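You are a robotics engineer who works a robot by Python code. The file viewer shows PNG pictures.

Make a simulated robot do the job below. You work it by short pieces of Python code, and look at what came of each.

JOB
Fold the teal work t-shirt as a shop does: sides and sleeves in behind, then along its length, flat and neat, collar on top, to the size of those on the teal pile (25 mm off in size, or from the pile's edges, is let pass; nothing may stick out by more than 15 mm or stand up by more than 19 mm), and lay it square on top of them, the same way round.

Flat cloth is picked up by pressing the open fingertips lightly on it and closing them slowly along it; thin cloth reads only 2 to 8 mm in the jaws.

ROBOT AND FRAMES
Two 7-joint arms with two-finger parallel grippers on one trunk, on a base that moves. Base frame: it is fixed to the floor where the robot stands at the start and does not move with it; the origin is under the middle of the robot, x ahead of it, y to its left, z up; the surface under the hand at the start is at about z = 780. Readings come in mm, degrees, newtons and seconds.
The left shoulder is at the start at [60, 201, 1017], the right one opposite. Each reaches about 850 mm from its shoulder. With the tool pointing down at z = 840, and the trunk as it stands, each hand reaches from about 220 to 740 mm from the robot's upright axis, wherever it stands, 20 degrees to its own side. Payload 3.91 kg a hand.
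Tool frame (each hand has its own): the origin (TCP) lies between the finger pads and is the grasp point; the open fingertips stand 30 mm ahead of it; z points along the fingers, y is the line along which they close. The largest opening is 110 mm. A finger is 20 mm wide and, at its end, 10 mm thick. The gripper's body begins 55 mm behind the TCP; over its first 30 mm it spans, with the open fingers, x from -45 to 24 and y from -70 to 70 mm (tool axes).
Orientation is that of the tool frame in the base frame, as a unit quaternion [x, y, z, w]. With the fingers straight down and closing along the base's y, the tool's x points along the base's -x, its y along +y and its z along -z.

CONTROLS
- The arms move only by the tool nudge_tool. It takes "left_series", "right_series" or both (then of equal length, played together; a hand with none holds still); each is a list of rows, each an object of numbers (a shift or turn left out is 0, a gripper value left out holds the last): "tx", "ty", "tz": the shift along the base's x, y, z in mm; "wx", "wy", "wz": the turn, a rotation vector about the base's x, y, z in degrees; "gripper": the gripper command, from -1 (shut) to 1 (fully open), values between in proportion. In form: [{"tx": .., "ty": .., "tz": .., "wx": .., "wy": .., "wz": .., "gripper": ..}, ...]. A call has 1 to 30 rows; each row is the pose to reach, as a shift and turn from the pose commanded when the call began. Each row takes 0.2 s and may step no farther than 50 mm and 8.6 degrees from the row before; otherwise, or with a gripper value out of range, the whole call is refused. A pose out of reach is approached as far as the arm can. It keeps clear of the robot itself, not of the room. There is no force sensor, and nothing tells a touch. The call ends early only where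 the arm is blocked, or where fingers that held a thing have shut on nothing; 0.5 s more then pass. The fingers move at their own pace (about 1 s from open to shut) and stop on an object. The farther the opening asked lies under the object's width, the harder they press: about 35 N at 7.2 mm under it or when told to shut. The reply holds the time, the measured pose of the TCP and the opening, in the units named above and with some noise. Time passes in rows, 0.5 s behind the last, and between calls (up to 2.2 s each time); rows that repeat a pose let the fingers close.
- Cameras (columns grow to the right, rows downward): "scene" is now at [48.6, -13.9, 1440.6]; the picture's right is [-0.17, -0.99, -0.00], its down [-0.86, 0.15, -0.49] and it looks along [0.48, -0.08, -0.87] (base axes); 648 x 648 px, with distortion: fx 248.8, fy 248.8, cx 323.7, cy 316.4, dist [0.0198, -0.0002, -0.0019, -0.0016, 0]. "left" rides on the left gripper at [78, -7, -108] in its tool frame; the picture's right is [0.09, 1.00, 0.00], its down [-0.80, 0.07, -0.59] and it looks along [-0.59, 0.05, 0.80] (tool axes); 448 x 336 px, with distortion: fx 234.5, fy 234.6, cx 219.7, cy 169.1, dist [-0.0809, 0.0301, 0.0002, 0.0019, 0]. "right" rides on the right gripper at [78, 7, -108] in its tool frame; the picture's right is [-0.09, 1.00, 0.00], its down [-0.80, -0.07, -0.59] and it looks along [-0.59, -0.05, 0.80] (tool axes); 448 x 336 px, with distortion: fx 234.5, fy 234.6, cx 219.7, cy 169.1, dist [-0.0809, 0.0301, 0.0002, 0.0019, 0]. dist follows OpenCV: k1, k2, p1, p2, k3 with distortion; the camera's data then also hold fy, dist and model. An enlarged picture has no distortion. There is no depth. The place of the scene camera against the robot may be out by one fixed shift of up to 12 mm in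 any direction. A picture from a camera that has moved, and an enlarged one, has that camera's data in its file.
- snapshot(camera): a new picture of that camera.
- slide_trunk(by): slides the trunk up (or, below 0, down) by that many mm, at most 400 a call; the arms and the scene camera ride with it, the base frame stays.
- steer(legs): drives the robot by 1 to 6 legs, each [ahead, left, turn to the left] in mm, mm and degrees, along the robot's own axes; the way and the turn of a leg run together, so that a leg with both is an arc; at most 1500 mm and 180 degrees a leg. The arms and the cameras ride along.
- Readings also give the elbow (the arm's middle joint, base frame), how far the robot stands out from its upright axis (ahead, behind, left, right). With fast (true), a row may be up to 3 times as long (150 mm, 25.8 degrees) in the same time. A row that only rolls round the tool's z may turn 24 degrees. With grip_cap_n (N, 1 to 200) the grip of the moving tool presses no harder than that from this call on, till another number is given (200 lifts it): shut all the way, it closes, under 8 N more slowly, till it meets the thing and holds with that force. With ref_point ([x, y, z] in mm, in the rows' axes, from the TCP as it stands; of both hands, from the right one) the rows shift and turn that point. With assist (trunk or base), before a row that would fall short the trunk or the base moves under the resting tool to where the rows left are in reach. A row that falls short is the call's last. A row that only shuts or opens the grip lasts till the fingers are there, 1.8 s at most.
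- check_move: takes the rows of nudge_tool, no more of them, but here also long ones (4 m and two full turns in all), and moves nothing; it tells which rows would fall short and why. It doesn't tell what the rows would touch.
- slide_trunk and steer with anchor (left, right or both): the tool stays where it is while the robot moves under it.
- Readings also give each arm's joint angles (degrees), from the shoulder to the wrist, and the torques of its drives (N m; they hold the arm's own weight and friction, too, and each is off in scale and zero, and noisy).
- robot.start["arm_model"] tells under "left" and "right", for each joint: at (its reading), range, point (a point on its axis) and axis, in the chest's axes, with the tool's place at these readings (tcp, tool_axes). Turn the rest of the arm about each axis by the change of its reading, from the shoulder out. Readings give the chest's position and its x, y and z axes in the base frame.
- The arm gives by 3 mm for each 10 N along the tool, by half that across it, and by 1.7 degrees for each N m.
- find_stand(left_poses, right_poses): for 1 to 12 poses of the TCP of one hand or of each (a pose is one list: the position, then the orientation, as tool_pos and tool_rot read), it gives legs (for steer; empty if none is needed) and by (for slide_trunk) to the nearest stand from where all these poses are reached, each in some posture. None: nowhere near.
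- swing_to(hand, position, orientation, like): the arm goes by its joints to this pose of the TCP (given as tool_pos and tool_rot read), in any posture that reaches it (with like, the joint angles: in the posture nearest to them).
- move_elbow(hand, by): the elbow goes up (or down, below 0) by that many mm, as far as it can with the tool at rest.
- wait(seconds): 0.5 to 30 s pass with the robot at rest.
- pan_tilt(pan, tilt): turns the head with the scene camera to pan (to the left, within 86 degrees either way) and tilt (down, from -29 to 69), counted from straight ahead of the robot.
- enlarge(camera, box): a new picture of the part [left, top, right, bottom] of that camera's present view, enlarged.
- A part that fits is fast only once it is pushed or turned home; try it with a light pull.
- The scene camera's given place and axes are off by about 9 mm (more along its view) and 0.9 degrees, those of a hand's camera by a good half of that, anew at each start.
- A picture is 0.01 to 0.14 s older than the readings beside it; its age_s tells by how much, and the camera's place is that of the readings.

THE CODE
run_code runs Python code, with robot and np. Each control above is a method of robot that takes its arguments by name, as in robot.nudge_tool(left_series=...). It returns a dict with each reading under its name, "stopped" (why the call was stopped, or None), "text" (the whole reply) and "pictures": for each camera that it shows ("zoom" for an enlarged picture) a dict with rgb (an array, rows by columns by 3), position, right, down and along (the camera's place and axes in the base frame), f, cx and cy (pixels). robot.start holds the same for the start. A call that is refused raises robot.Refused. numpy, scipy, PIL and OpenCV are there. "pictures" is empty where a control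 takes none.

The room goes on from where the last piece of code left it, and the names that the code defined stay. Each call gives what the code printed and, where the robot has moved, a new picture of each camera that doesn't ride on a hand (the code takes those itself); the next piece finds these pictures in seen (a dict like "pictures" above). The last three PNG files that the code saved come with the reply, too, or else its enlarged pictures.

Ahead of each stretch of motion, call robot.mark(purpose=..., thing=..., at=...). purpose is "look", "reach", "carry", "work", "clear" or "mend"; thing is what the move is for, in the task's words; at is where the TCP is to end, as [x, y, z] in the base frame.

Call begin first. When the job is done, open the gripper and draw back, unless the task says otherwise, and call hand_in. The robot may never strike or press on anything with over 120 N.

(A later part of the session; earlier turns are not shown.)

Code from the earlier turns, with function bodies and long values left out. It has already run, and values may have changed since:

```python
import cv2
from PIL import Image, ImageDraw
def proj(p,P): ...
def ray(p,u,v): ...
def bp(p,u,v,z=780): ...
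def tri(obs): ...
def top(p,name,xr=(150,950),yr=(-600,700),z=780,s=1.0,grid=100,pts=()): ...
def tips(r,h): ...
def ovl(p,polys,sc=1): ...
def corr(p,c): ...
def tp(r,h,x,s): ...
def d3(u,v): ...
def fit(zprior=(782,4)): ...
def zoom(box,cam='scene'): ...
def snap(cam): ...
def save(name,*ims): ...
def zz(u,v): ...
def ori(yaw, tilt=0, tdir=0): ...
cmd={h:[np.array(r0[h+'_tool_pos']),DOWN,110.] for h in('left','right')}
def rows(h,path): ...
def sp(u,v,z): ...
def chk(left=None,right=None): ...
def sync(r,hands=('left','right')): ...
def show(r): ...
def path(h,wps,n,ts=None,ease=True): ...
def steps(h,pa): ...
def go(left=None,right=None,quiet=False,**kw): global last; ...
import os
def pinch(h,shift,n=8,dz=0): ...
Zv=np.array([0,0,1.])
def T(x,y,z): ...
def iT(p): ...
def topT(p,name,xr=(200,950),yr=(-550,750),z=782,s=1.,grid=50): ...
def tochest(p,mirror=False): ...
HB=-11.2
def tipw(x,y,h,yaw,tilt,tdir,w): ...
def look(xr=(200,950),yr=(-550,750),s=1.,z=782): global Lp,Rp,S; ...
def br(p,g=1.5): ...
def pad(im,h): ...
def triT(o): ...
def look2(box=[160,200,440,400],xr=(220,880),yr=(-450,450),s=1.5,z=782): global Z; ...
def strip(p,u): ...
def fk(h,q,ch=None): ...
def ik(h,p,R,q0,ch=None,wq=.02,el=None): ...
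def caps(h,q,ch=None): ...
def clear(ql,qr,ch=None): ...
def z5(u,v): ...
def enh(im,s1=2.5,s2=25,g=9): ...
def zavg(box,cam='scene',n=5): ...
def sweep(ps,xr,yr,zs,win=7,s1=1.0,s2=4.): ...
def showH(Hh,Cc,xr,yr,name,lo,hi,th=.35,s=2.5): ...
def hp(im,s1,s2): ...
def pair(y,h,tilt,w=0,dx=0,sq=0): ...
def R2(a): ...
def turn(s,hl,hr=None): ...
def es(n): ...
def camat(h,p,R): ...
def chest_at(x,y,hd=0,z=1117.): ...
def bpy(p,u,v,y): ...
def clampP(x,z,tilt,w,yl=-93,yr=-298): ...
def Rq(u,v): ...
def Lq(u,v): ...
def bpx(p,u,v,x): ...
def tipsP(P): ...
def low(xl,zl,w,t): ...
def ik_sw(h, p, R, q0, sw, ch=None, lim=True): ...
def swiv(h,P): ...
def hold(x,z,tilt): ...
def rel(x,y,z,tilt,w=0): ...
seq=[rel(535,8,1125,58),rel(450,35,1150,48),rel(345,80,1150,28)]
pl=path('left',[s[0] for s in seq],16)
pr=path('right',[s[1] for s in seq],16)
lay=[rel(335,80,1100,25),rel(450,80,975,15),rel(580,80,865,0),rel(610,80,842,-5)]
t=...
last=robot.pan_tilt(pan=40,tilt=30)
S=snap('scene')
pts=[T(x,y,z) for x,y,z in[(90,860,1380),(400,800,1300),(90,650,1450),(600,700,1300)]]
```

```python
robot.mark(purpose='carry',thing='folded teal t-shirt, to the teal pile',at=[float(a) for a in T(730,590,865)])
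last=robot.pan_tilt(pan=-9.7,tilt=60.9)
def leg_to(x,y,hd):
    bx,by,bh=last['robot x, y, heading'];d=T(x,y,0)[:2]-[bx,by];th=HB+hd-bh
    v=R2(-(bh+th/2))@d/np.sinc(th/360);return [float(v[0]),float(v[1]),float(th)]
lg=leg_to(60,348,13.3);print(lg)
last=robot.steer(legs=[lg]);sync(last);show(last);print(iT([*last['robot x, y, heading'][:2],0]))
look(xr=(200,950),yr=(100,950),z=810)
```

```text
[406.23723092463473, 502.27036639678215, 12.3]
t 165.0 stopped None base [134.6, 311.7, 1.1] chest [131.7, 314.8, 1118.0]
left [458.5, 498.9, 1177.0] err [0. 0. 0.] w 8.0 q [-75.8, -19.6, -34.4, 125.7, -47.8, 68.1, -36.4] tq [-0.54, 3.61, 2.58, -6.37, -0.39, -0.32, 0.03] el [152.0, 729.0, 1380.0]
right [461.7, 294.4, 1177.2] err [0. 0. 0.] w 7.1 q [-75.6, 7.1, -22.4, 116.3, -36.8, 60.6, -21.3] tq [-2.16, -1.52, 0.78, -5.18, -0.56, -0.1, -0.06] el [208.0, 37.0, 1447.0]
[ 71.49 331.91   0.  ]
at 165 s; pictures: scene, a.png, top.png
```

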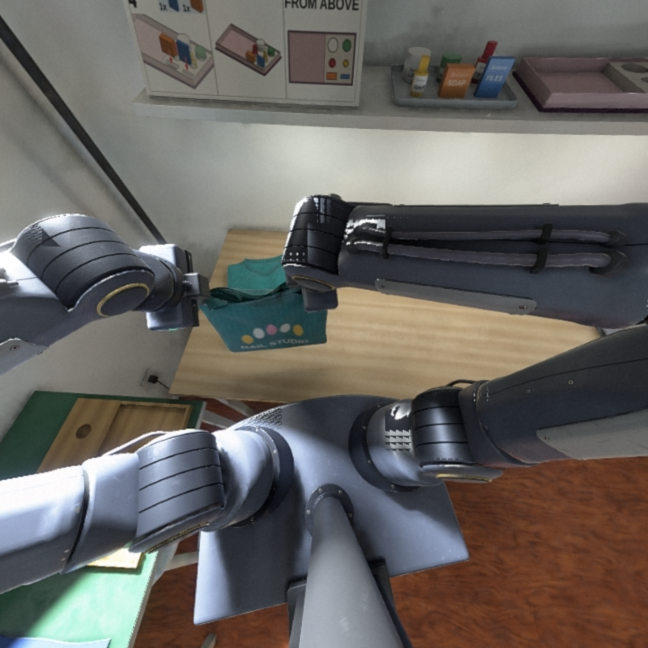

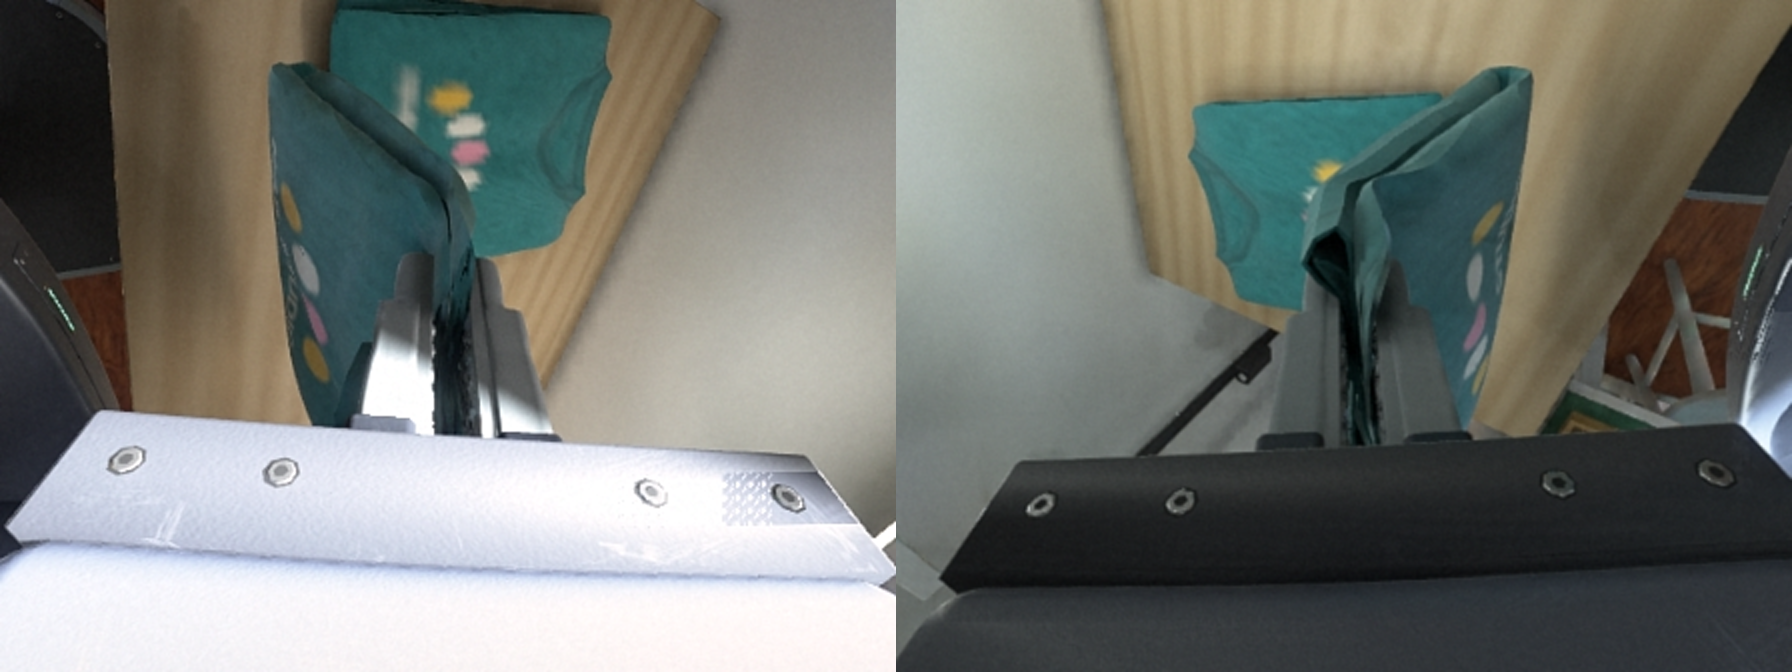

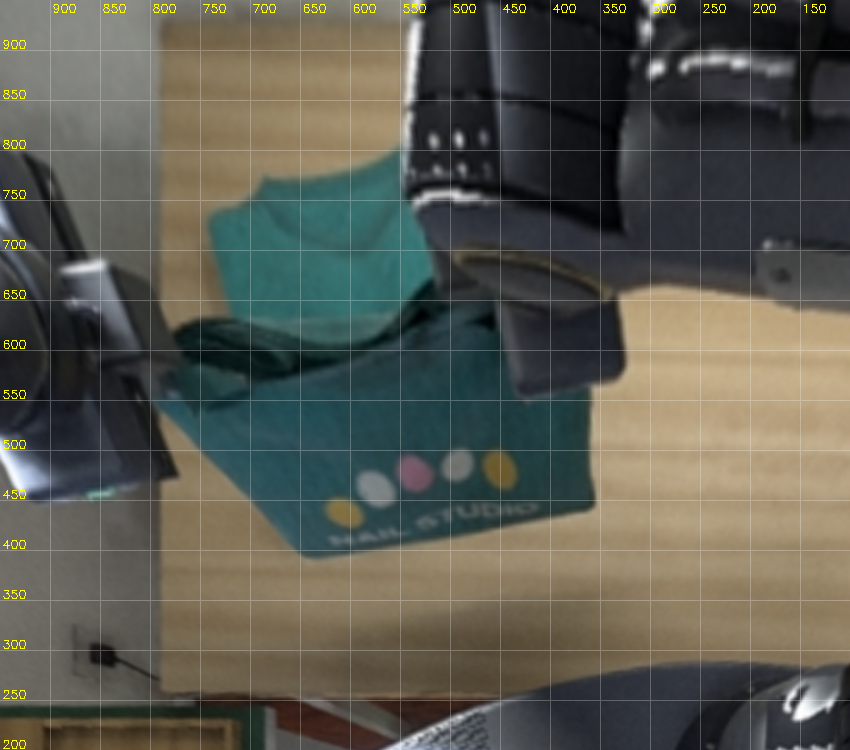

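```python
Lz=zoom([120,0,330,150],'left');Rz=zoom([130,20,340,170],'right');Sz=zoom([195,250,345,400])
save('a.png',cv2.resize(br(Lz,1.3),None,fx=2,fy=2,interpolation=cv2.INTER_CUBIC),cv2.resize(br(Rz,1.3),None,fx=2,fy=2,interpolation=cv2.INTER_CUBIC));save('b.png',br(Sz,1.3))
top(Lp,'t1.png',(500,940),(250,640),809,1.8,50);top(Rp,'t2.png',(500,940),(250,640),809,1.8,50)
save('c.png',*[np.clip(np.array(Image.open(n))*1.2,0,255).astype(np.uint8) for n in('t1.png','t2.png')]);os.remove('t1.png');os.remove('t2.png')
```

```text
at 166 s; pictures: a.png, b.png, c.png
```

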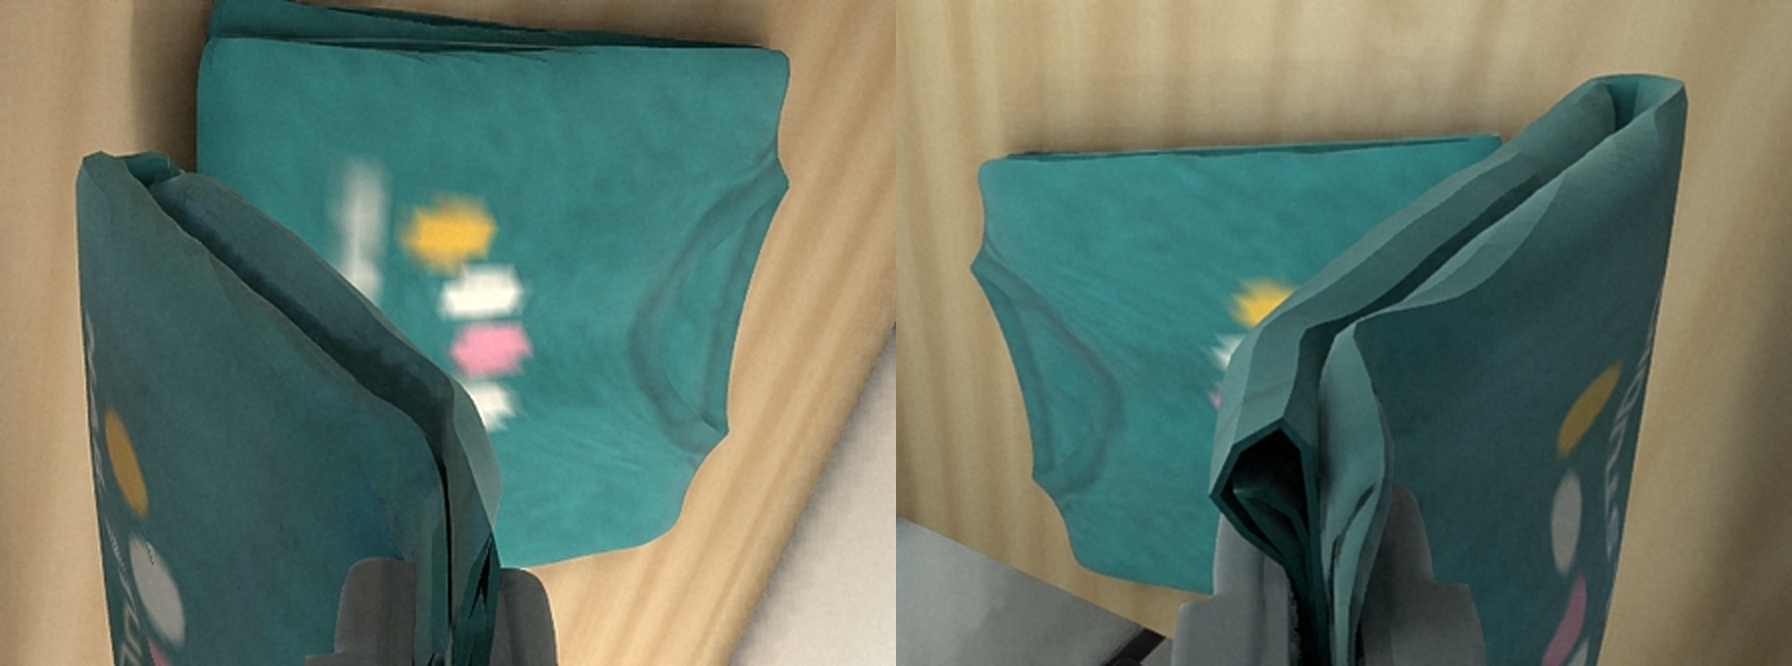

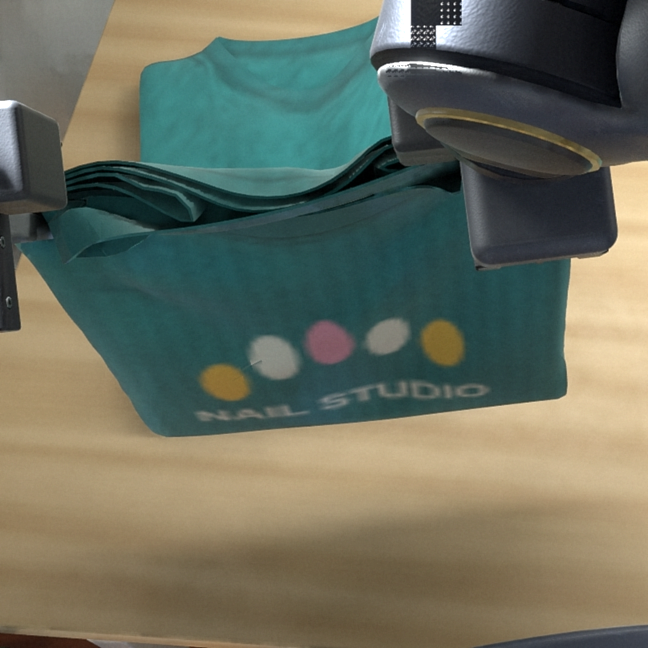

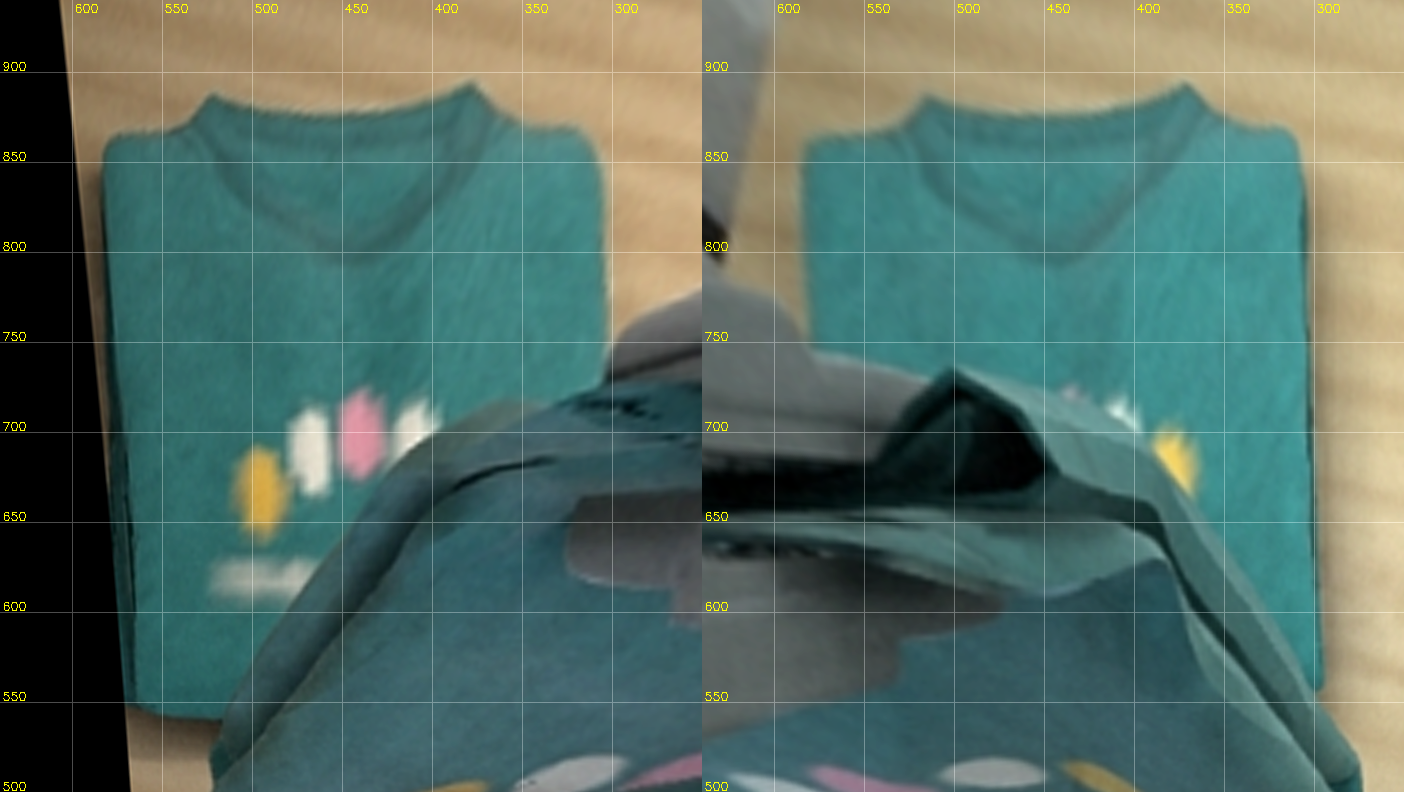

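```python
nl=tri([(Lz,88/2,156/2),(Sz,162,435)]);nr=tri([(Rz,(1682-896)/2,82/2),(Sz,565,397)]);print(nl,nr)
tipnow={h:cmd[h][0]+cmd[h][1].apply([0,0,30]) for h in cmd};print(tipnow)
PH=2.0;PD=np.array([np.cos(np.radians(PH)),np.sin(np.radians(PH)),0]);PN=np.array([-PD[1],PD[0],0]);P0=np.array([545,434.5,0])
def PP(a,z,tilt,w=0,lat=-2.,half=101.5,off=np.zeros(3)):
    o=[]
    for sg,yaw in((1,PH-90),(-1,PH+90)):
        R=ori(yaw,tilt,PH);o.append((P0+PD*a+PN*(lat+sg*half)+Zv*z-R.apply([0,0,30])+off,R,w))
    return o
LAY=[(-22,1130,25),(-12,1077,22),(70,1030,14),(150,965,2),(215,900,-12),(255,860,-22),(281,838,-25)]
for bx in(255,275,290):
    off=np.array([134.6-bx,311.7-335,0]);seq=[PP(*q,off=off) for q in LAY]+[PP(340,850,-5,30,off=off),PP(350,900,0,30,off=off)]
    print(bx,end=' ');chk([s[0] for s in seq],[s[1] for s in seq])
print('wall',iT(bp(Lp,650/2,205/2,780)),iT(bp(Lp,560/2,355/2,780)),iT(bp(Rp,(1110-896)/2,60/2,780)))
```

```text
(array([482.07, 529.11, 877.91]), [array([-1.5, -0.8]), array([ 0.7, -1.4])]) (array([473.72, 267.33, 879.15]), [array([ 0.6, -0.7]), array([-0.6, -0.3])])
{'left': array([ 472.74,  499.03, 1150.59]), 'right': array([ 475.77,  294.55, 1150.71])}
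255 every row is in reach
275 every row is in reach
290 every row is in reach
wall [1002.15  537.92  780.  ] [951.49 235.87 780.  ] [956.71 450.96 780.  ]
at 166 s; pictures: scene
```

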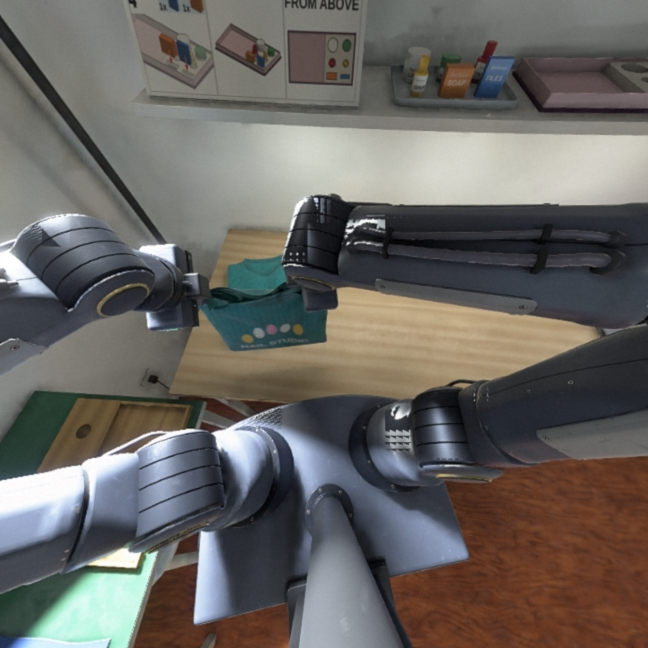

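```python
a=PP(-30,1128,22,lat=-1.5,half=102)
go(path('left',[a[0]],7),path('right',[a[1]],7),quiet=True)
last=robot.steer(legs=[[132,19,0.9]],anchor='both');show(last);sync(last)
print(iT([*last['robot x, y, heading'][:2],0]),last['stands out'])
look();os.remove('top.png')
```

```text
t 171.9 stopped None base [258.0, 337.4, 2.2] chest [260.9, 338.2, 1117.5]
left [497.7, 533.0, 1156.1] err [-2.58 -0.5   0.28] w 8.0 q [-74.4, -30.5, -20.7, 134.3, -39.9, 81.3, -28.9] tq [0.08, 5.72, 1.75, -6.45, -0.32, -0.22, -0.02] el [255.0, 794.0, 1335.0]
right [504.2, 328.9, 1156.2] err [-3.2  -0.72  0.38] w 7.1 q [-80.6, 3.5, -14.3, 122.9, -29.8, 66.2, -11.8] tq [-1.19, -0.86, 0.57, -5.08, -0.44, -0.03, -0.1] el [336.0, 42.0, 1442.0]
[187.55 381.09   0.  ] [290.0, 290.0, 530.0, 370.0]
at 172 s; pictures: scene, a.png
```

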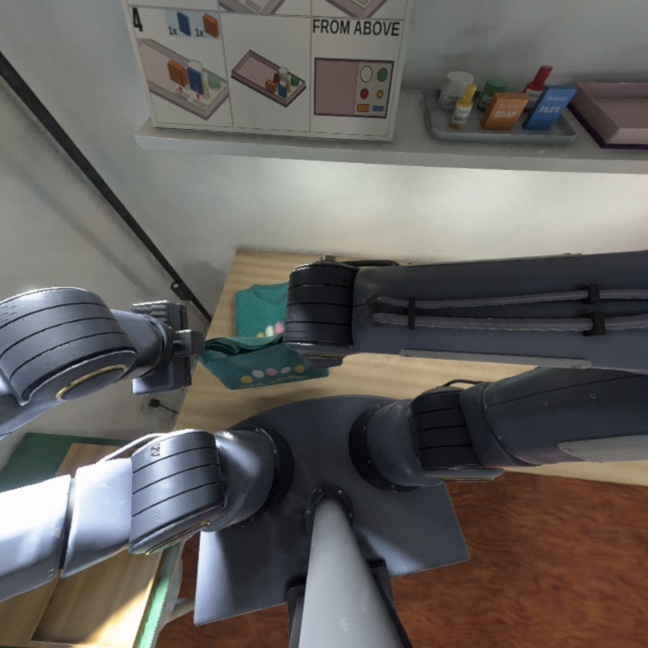

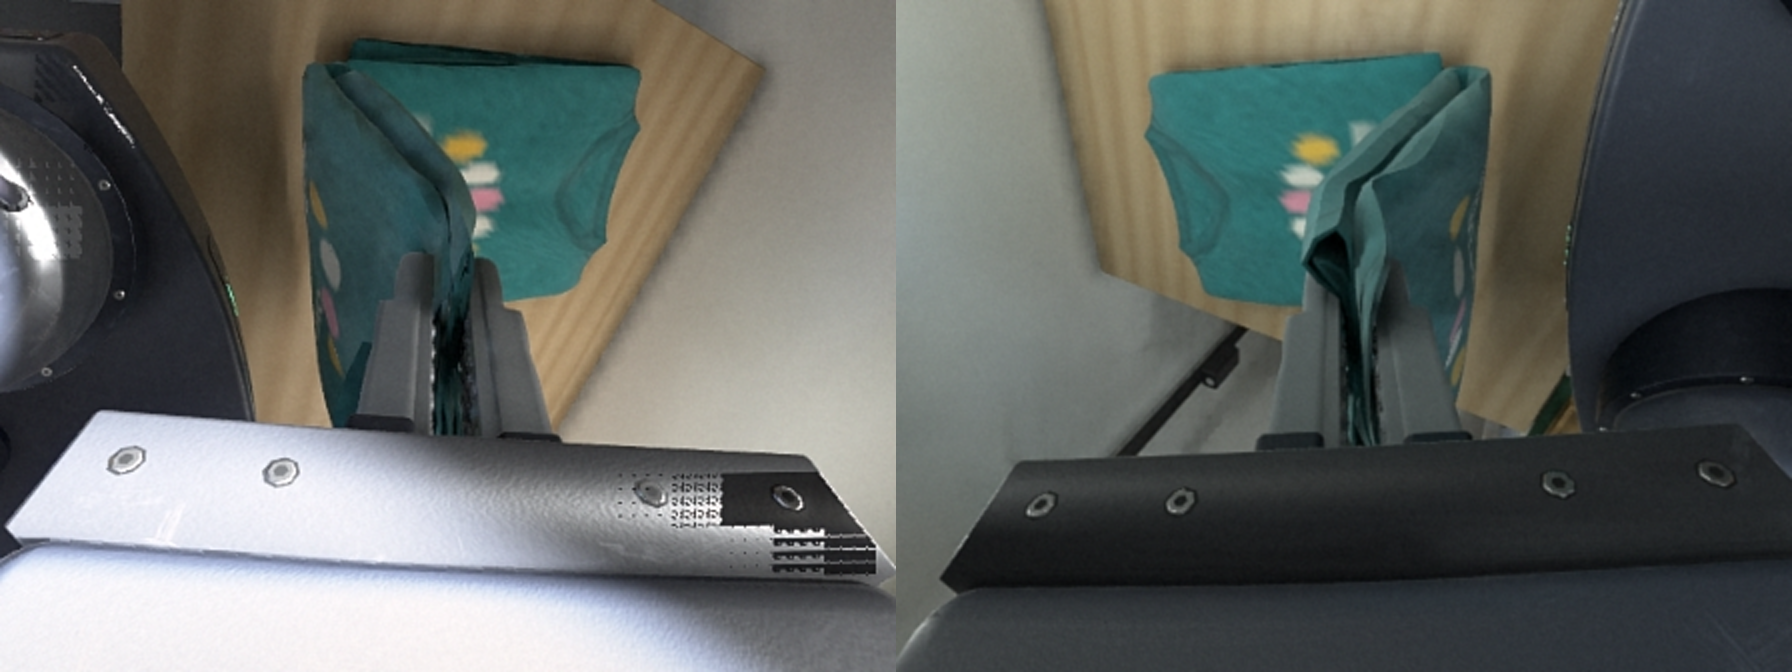

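```python
def PQ(a,z,tilt,w=0,lat=-1.5,half=102): return PP(a,z,tilt,w,lat,half)
s1=[PQ(-18,1086,20),PQ(12,1068,16),PQ(76,1034,10),PQ(150,972,0)]
s2=[PQ(212,910,-12),PQ(250,864,-20),PQ(270,840,-25)]
t=robot.check_move(left_series=rows('left',[s[0] for s in s1+s2]),right_series=rows('right',[s[1] for s in s1+s2]))['text'];print(t)
if 'every row' in t:
    go(path('left',[s[0] for s in s1],18),path('right',[s[1] for s in s1],18));look();os.remove('top.png')
    Z=zoom([195,255,355,415]);top(Z,'b.png',(480,920),(240,640),812,2,50)
```

```text
every row is in reach
t 177.0 stopped None base [258.0, 337.4, 2.2] chest [262.5, 338.1, 1118.2]
left [692.2, 540.4, 1001.9] err [ 0.8   0.23 -0.1 ] w 8.0 q [-39.1, 34.8, -42.5, 106.7, 3.4, 46.9, -90.8] tq [-3.12, -10.17, -0.41, -4.95, -0.04, 0.16, -0.05] el [462.0, 529.0, 1421.0]
right [699.5, 336.6, 1002.1] err [0.98 0.3  0.1 ] w 7.1 q [-39.4, 41.8, -15.6, 97.8, -9.8, 51.1, -56.0] tq [-6.54, -8.21, 0.68, -3.91, -0.02, 0.07, 0.01] el [500.0, 194.0, 1404.0]
at 178 s; pictures: scene, a.png, b.png
```

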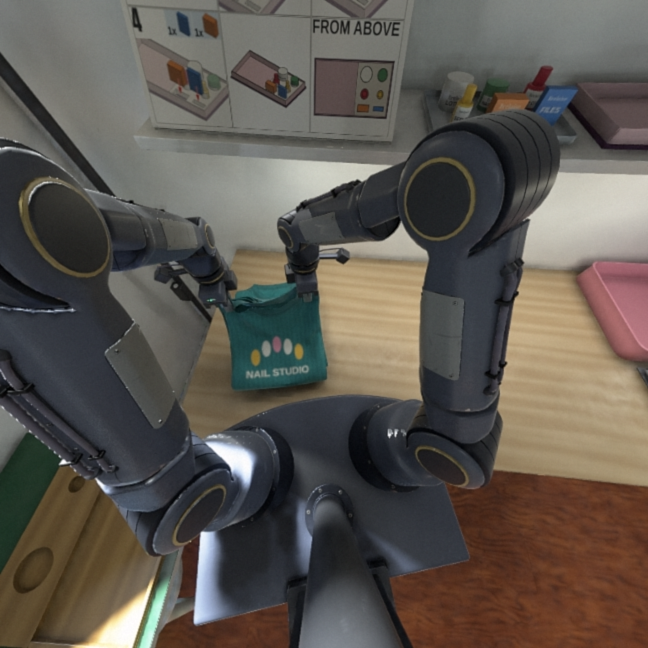

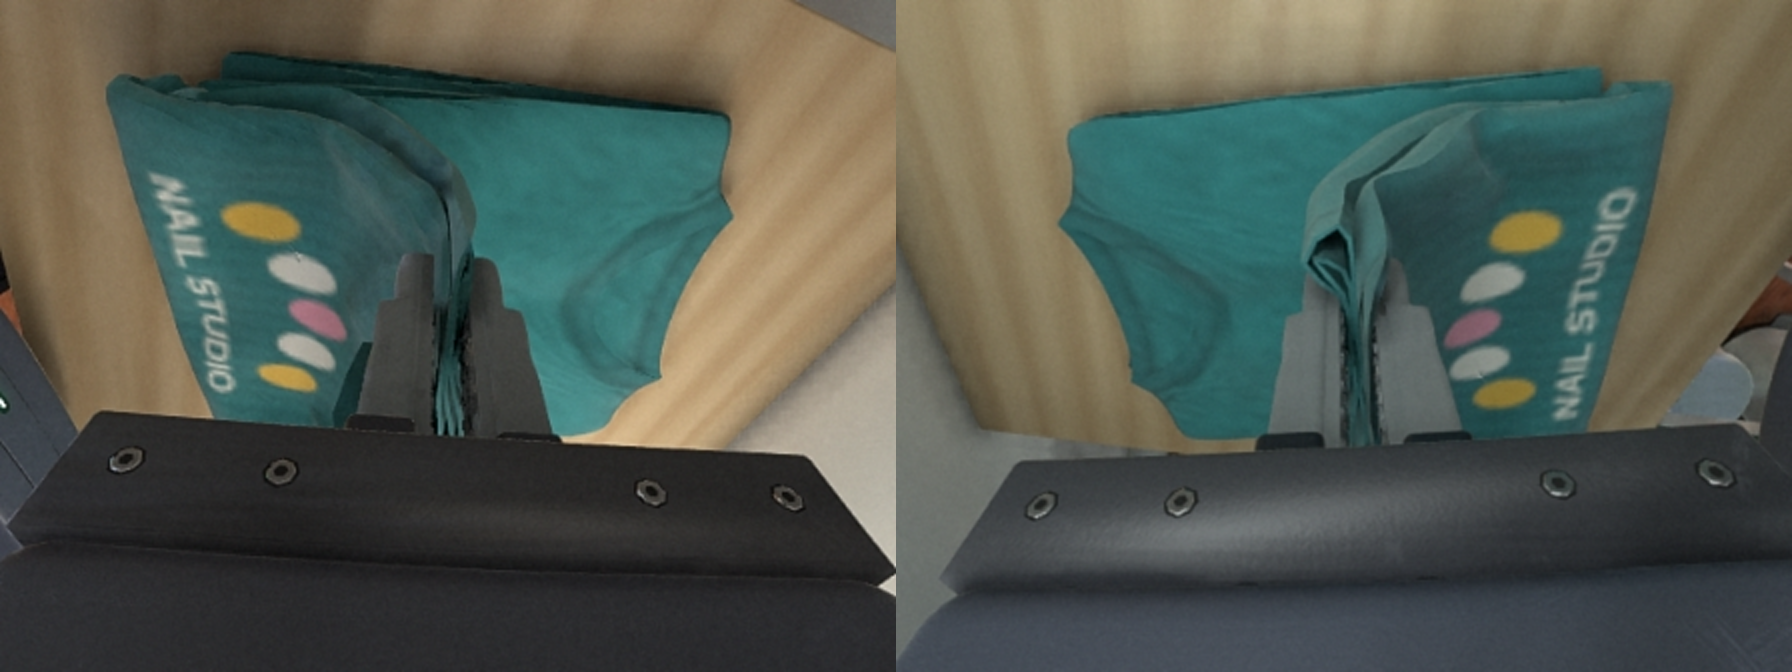

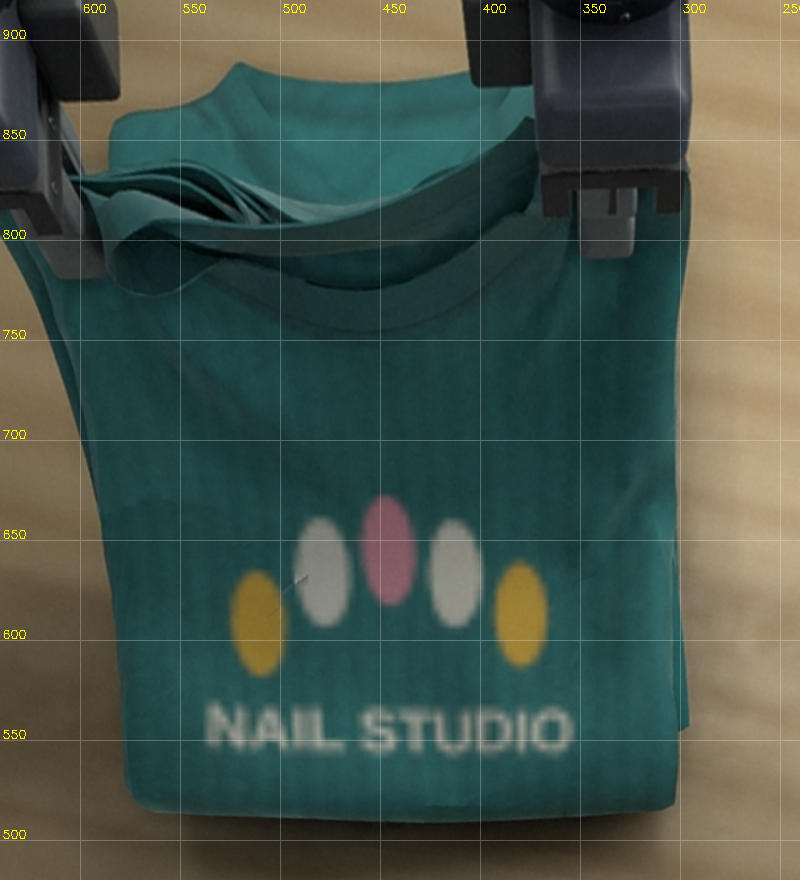

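```python
go(path('left',[s[0] for s in s2],14),path('right',[s[1] for s in s2],14));look();os.remove('top.png')
Z=zoom([195,255,355,415]);top(Z,'b.png',(480,920),(240,640),820,2,50);
```

```text
t 183.7 stopped None base [257.9, 337.4, 2.2] chest [263.4, 338.2, 1117.7]
left [824.4, 545.6, 867.2] err [0.4  0.8  0.01] w 8.1 q [-10.8, 77.6, -31.5, 45.4, 10.6, 85.6, -93.1] tq [-6.32, -19.75, -1.09, -4.92, 0.01, 0.02, -0.03] el [637.0, 522.0, 1207.0]
right [832.4, 341.9, 866.5] err [ 1.28  0.97 -0.69] w 7.1 q [-16.2, 86.3, -8.8, 31.5, -2.8, 91.5, -71.3] tq [-10.01, -14.22, 0.63, -4.47, 0.1, 0.25, -0.04] el [649.0, 233.0, 1171.0]
at 184 s; pictures: scene, a.png, b.png
```

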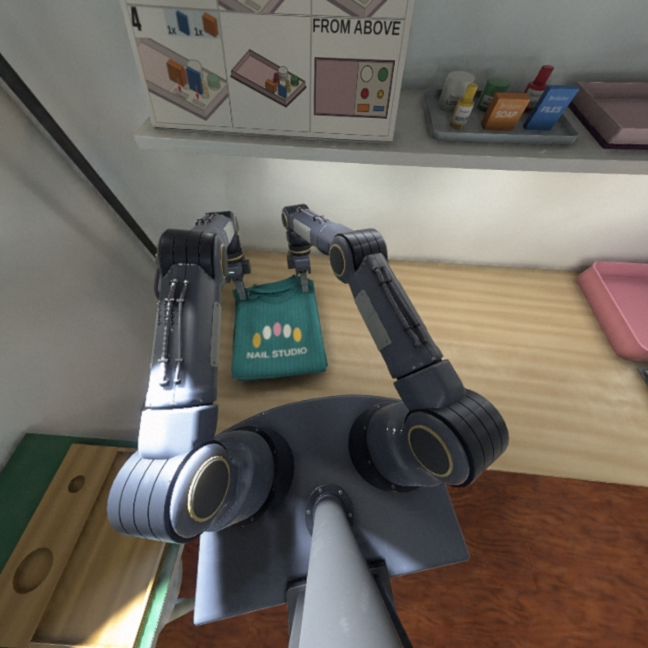

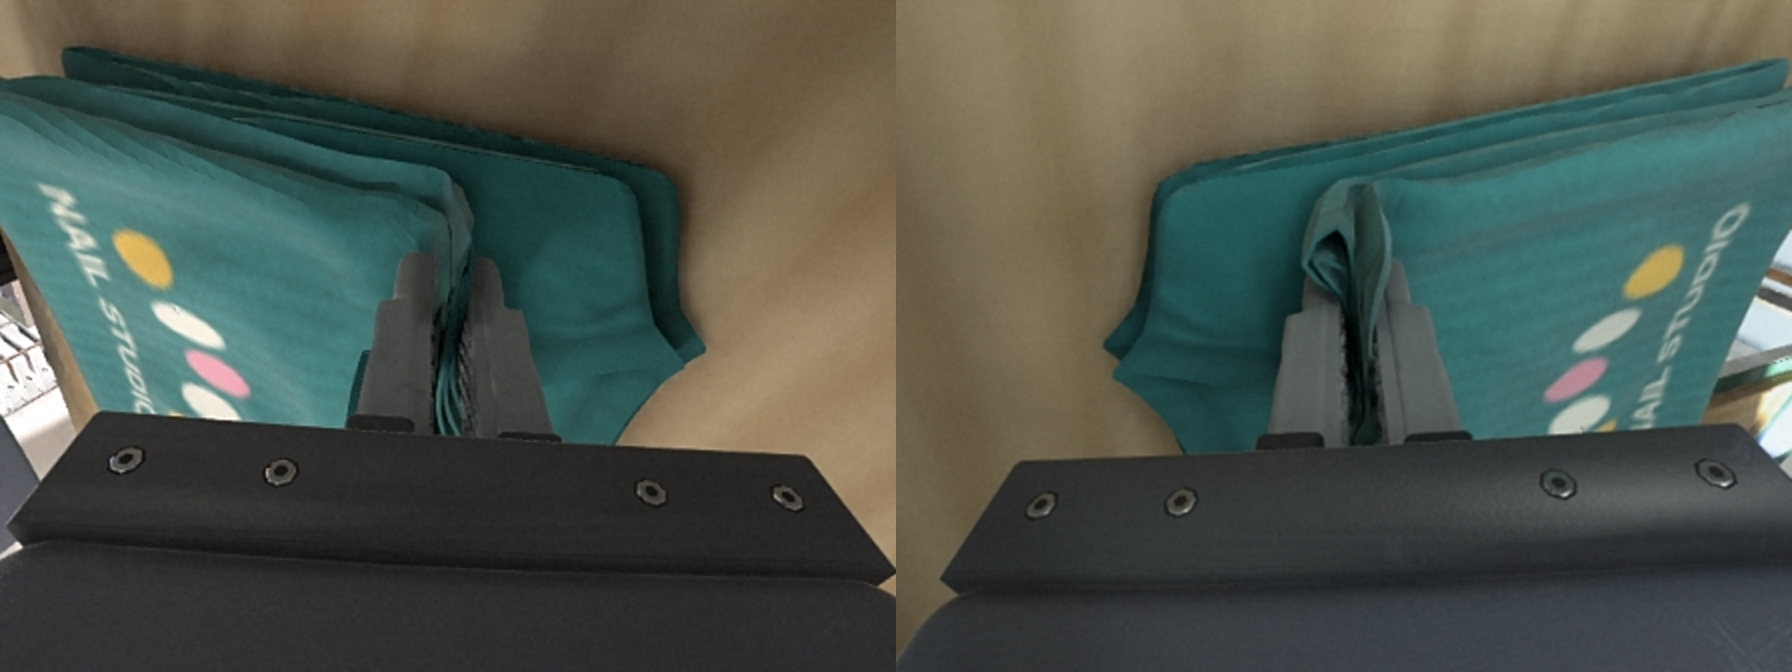

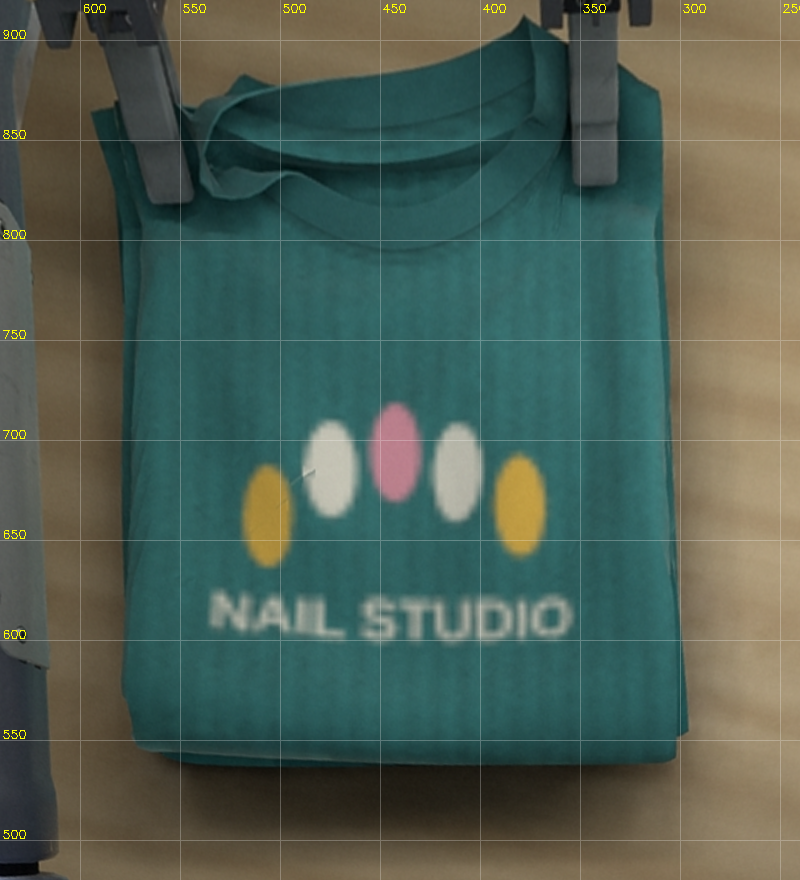

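```python
def PL(a,z,tilt,w,dl=0,dr=0):
    l,r=PQ(a,z,tilt,w);return (l[0]-PN*dl,l[1],w),(r[0]+PN*dr,r[1],w)
seq=[PL(274,836,-24,0),PL(276,838,-20,36),PL(303,839,-8,36,10,0),PL(343,836,3,26,22,3),PL(370,835,8,20,22,3),PL(372,885,10,20,15,0)]
ts=[.1,.3,.48,.68,.82,1]
pl=path('left',[s[0] for s in seq],24,ts=ts,ease=False);pr=path('right',[s[1] for s in seq],24,ts=ts,ease=False)
t=robot.check_move(left_series=rows('left',pl),right_series=rows('right',pr))['text'];print(t)
if 'every row' in t:
    robot.mark(purpose='clear',thing='folded teal t-shirt on the pile',at=[float(a) for a in seq[-1][1][0]])
    go(pl,pr);look();os.remove('top.png')
    Z=zoom([195,255,355,415]);top(Z,'b.png',(480,940),(240,640),822,2,50)
```

```text
every row is in reach
t 189.8 stopped None base [258.0, 337.4, 2.2] chest [263.8, 338.1, 1117.8]
left [909.4, 533.7, 915.0] err [0.82 0.95 0.46] w 19.9 q [-18.6, 65.6, -32.8, 61.7, 11.9, 48.1, -93.4] tq [-6.85, -18.89, -0.44, -5.31, 0.12, -0.29, -0.03] el [605.0, 509.0, 1283.0]
right [916.8, 344.2, 913.8] err [ 1.62  0.34 -0.74] w 20.4 q [-23.5, 72.4, -15.9, 51.3, -8.7, 53.9, -67.6] tq [-10.4, -13.66, 0.45, -4.38, -0.07, -0.18, 0.03] el [620.0, 237.0, 1258.0]
at 190 s; pictures: scene, a.png, b.png
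```

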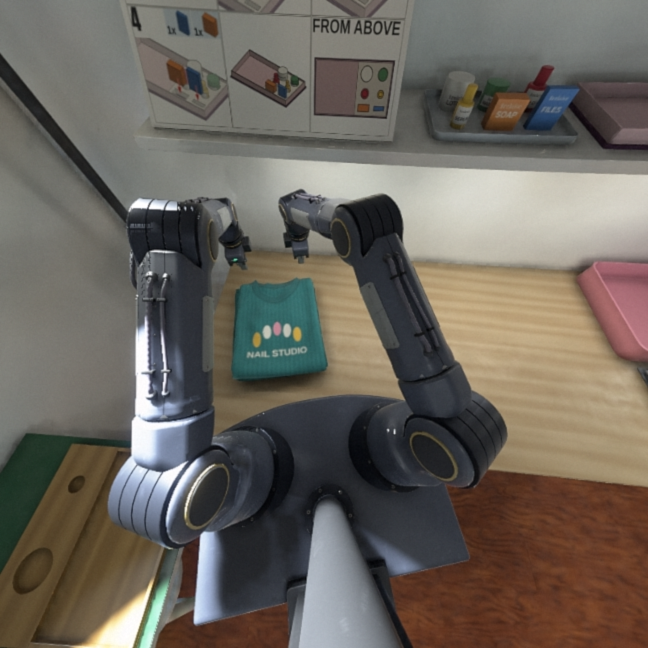

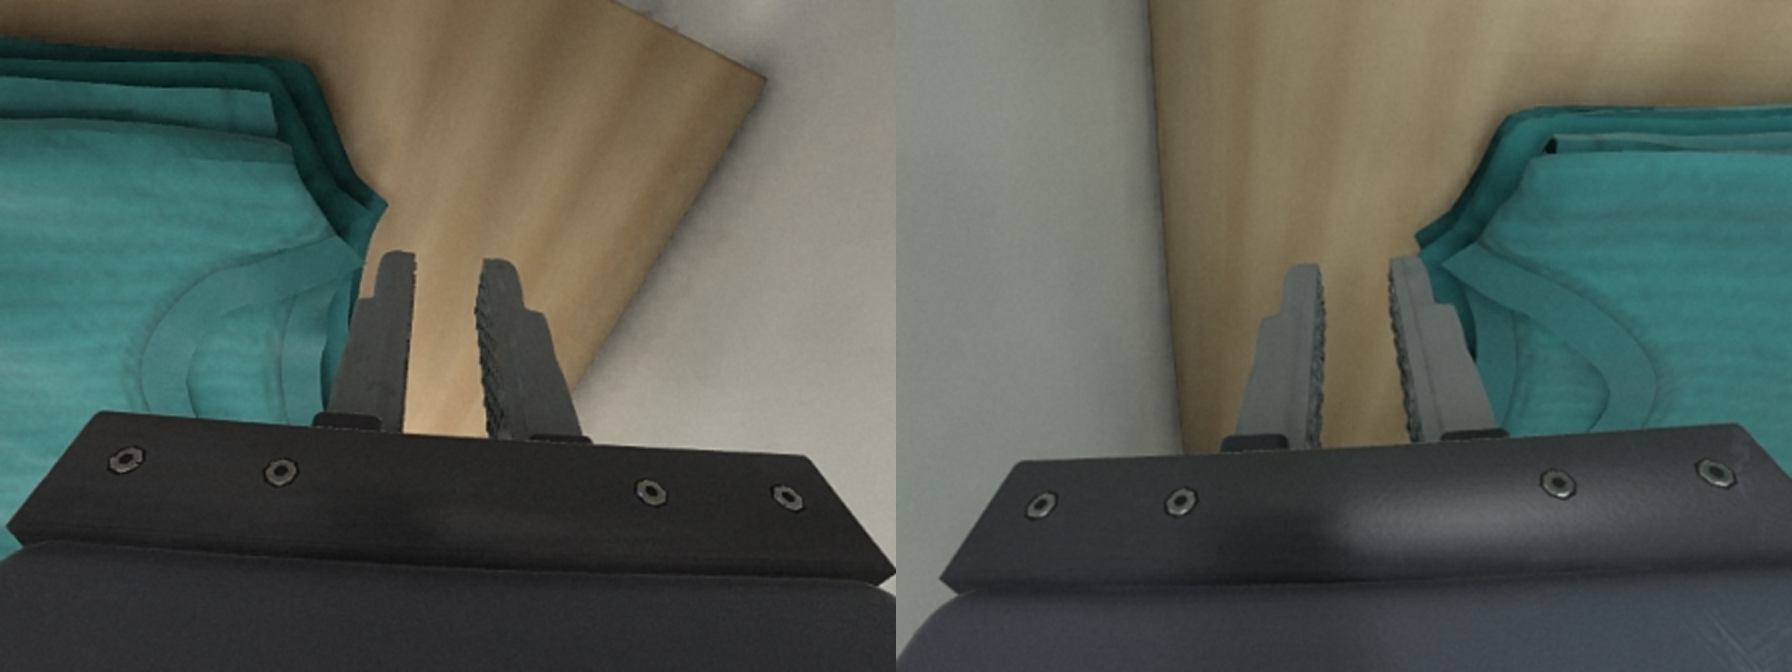

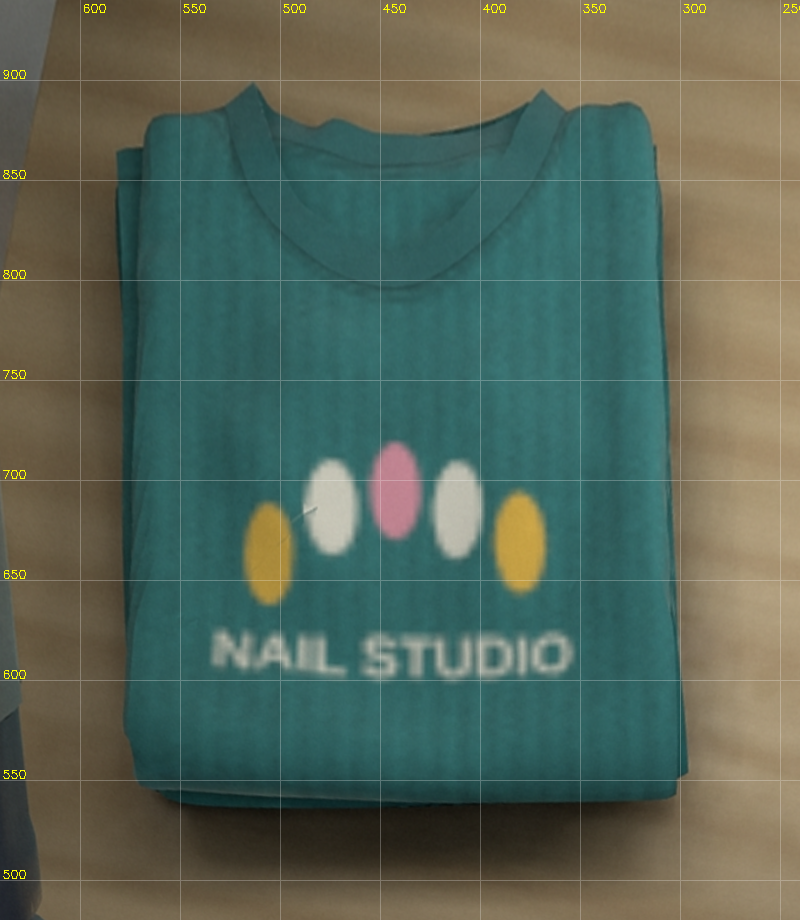

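```python
def Zq(x,y): return (Z,*proj(Z,np.array([x,y,822.])))
def px(u,v): return Zq(940-v/2,640-u/2)
for n,o in[('tipL',[Lq(365,260),px(254,83)]),('tipR',[Rq(1441,262),px(542,90)]),('shL',[Lq(290,148),px(152,117)]),('shR',[Rq(1535,156),px(640,105)]),('hemL',[Lq(270,93),px(118,150)]),('neck',[Lq(139,378),Rq(1657,390),px(395,287)]),('neck in',[Lq(186,380),Rq(1610,388),px(392,245)])]:
    X,e=tri(o);print(n,X.round(1),e)
Zfin0=Z
def PW(a,z,tilt,w,sp): 
    l,r=PQ(a,z,tilt,w);return (l[0]+PN*sp,l[1],w),(r[0]-PN*sp,r[1],w)
seq=[PW(270,935,8,70,25),PW(90,975,8,110,75)]
pl=path('left',[s[0] for s in seq],12);pr=path('right',[s[1] for s in seq],12)
t=robot.check_move(left_series=rows('left',pl),right_series=rows('right',pr))['text'];print(t)
if 'every row' in t:
    robot.mark(purpose='clear',thing='folded teal t-shirt on the pile',at=[float(a) for a in seq[-1][1][0]])
    go(pl,pr);look();os.remove('top.png')
    Z=zavg([210,265,340,395]);save('b.png',br(Z,1.4))
```

```text
tipL [892.2 511.7 828.9] [array([0.5, 0.6]), array([-0.4,  0.7])]
tipR [894.  367.7 821.6] [array([-0.9,  1.6]), array([1.5, 1. ])]
shL [864.9 559.2 841.3] [array([1.5, 2.4]), array([-1.7,  1.4])]
shR [867.7 317.1 844.6] [array([-2.4,  5.6]), array([4.2, 1.2])]
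hemL [857.1 576.8 832.6] [array([-0.5, -0.9]), array([ 0.7, -0.3])]
neck [785.3 438.5 824. ] [array([3.1, 3.8]), array([-5.5,  6.6]), array([4.7, 9.6])]
neck in [807.  439.  824.3] [array([2.3, 2.2]), array([-4.5,  6.5]), array([5.8, 8.2])]
every row is in reach
t 192.6 stopped None base [257.9, 337.4, 2.2] chest [261.8, 338.1, 1117.7]
left [625.8, 613.7, 1004.0] err [ 1.15  0.81 -0.71] w 109.6 q [-41.0, 18.9, -53.1, 123.9, -5.9, 33.2, -96.2] tq [-1.95, -4.42, 0.54, -4.42, 0.1, -0.07, -0.03] el [393.0, 587.0, 1443.0]
right [638.1, 259.3, 1004.7] err [ 1.1   0.2  -0.01] w 109.8 q [-46.4, 26.6, -25.8, 121.7, -17.7, 35.6, -53.5] tq [-3.92, -4.82, 0.8, -3.61, 0.04, -0.03, -0.06] el [433.0, 143.0, 1439.0]
at 193 s; pictures: scene, a.png, b.png
```

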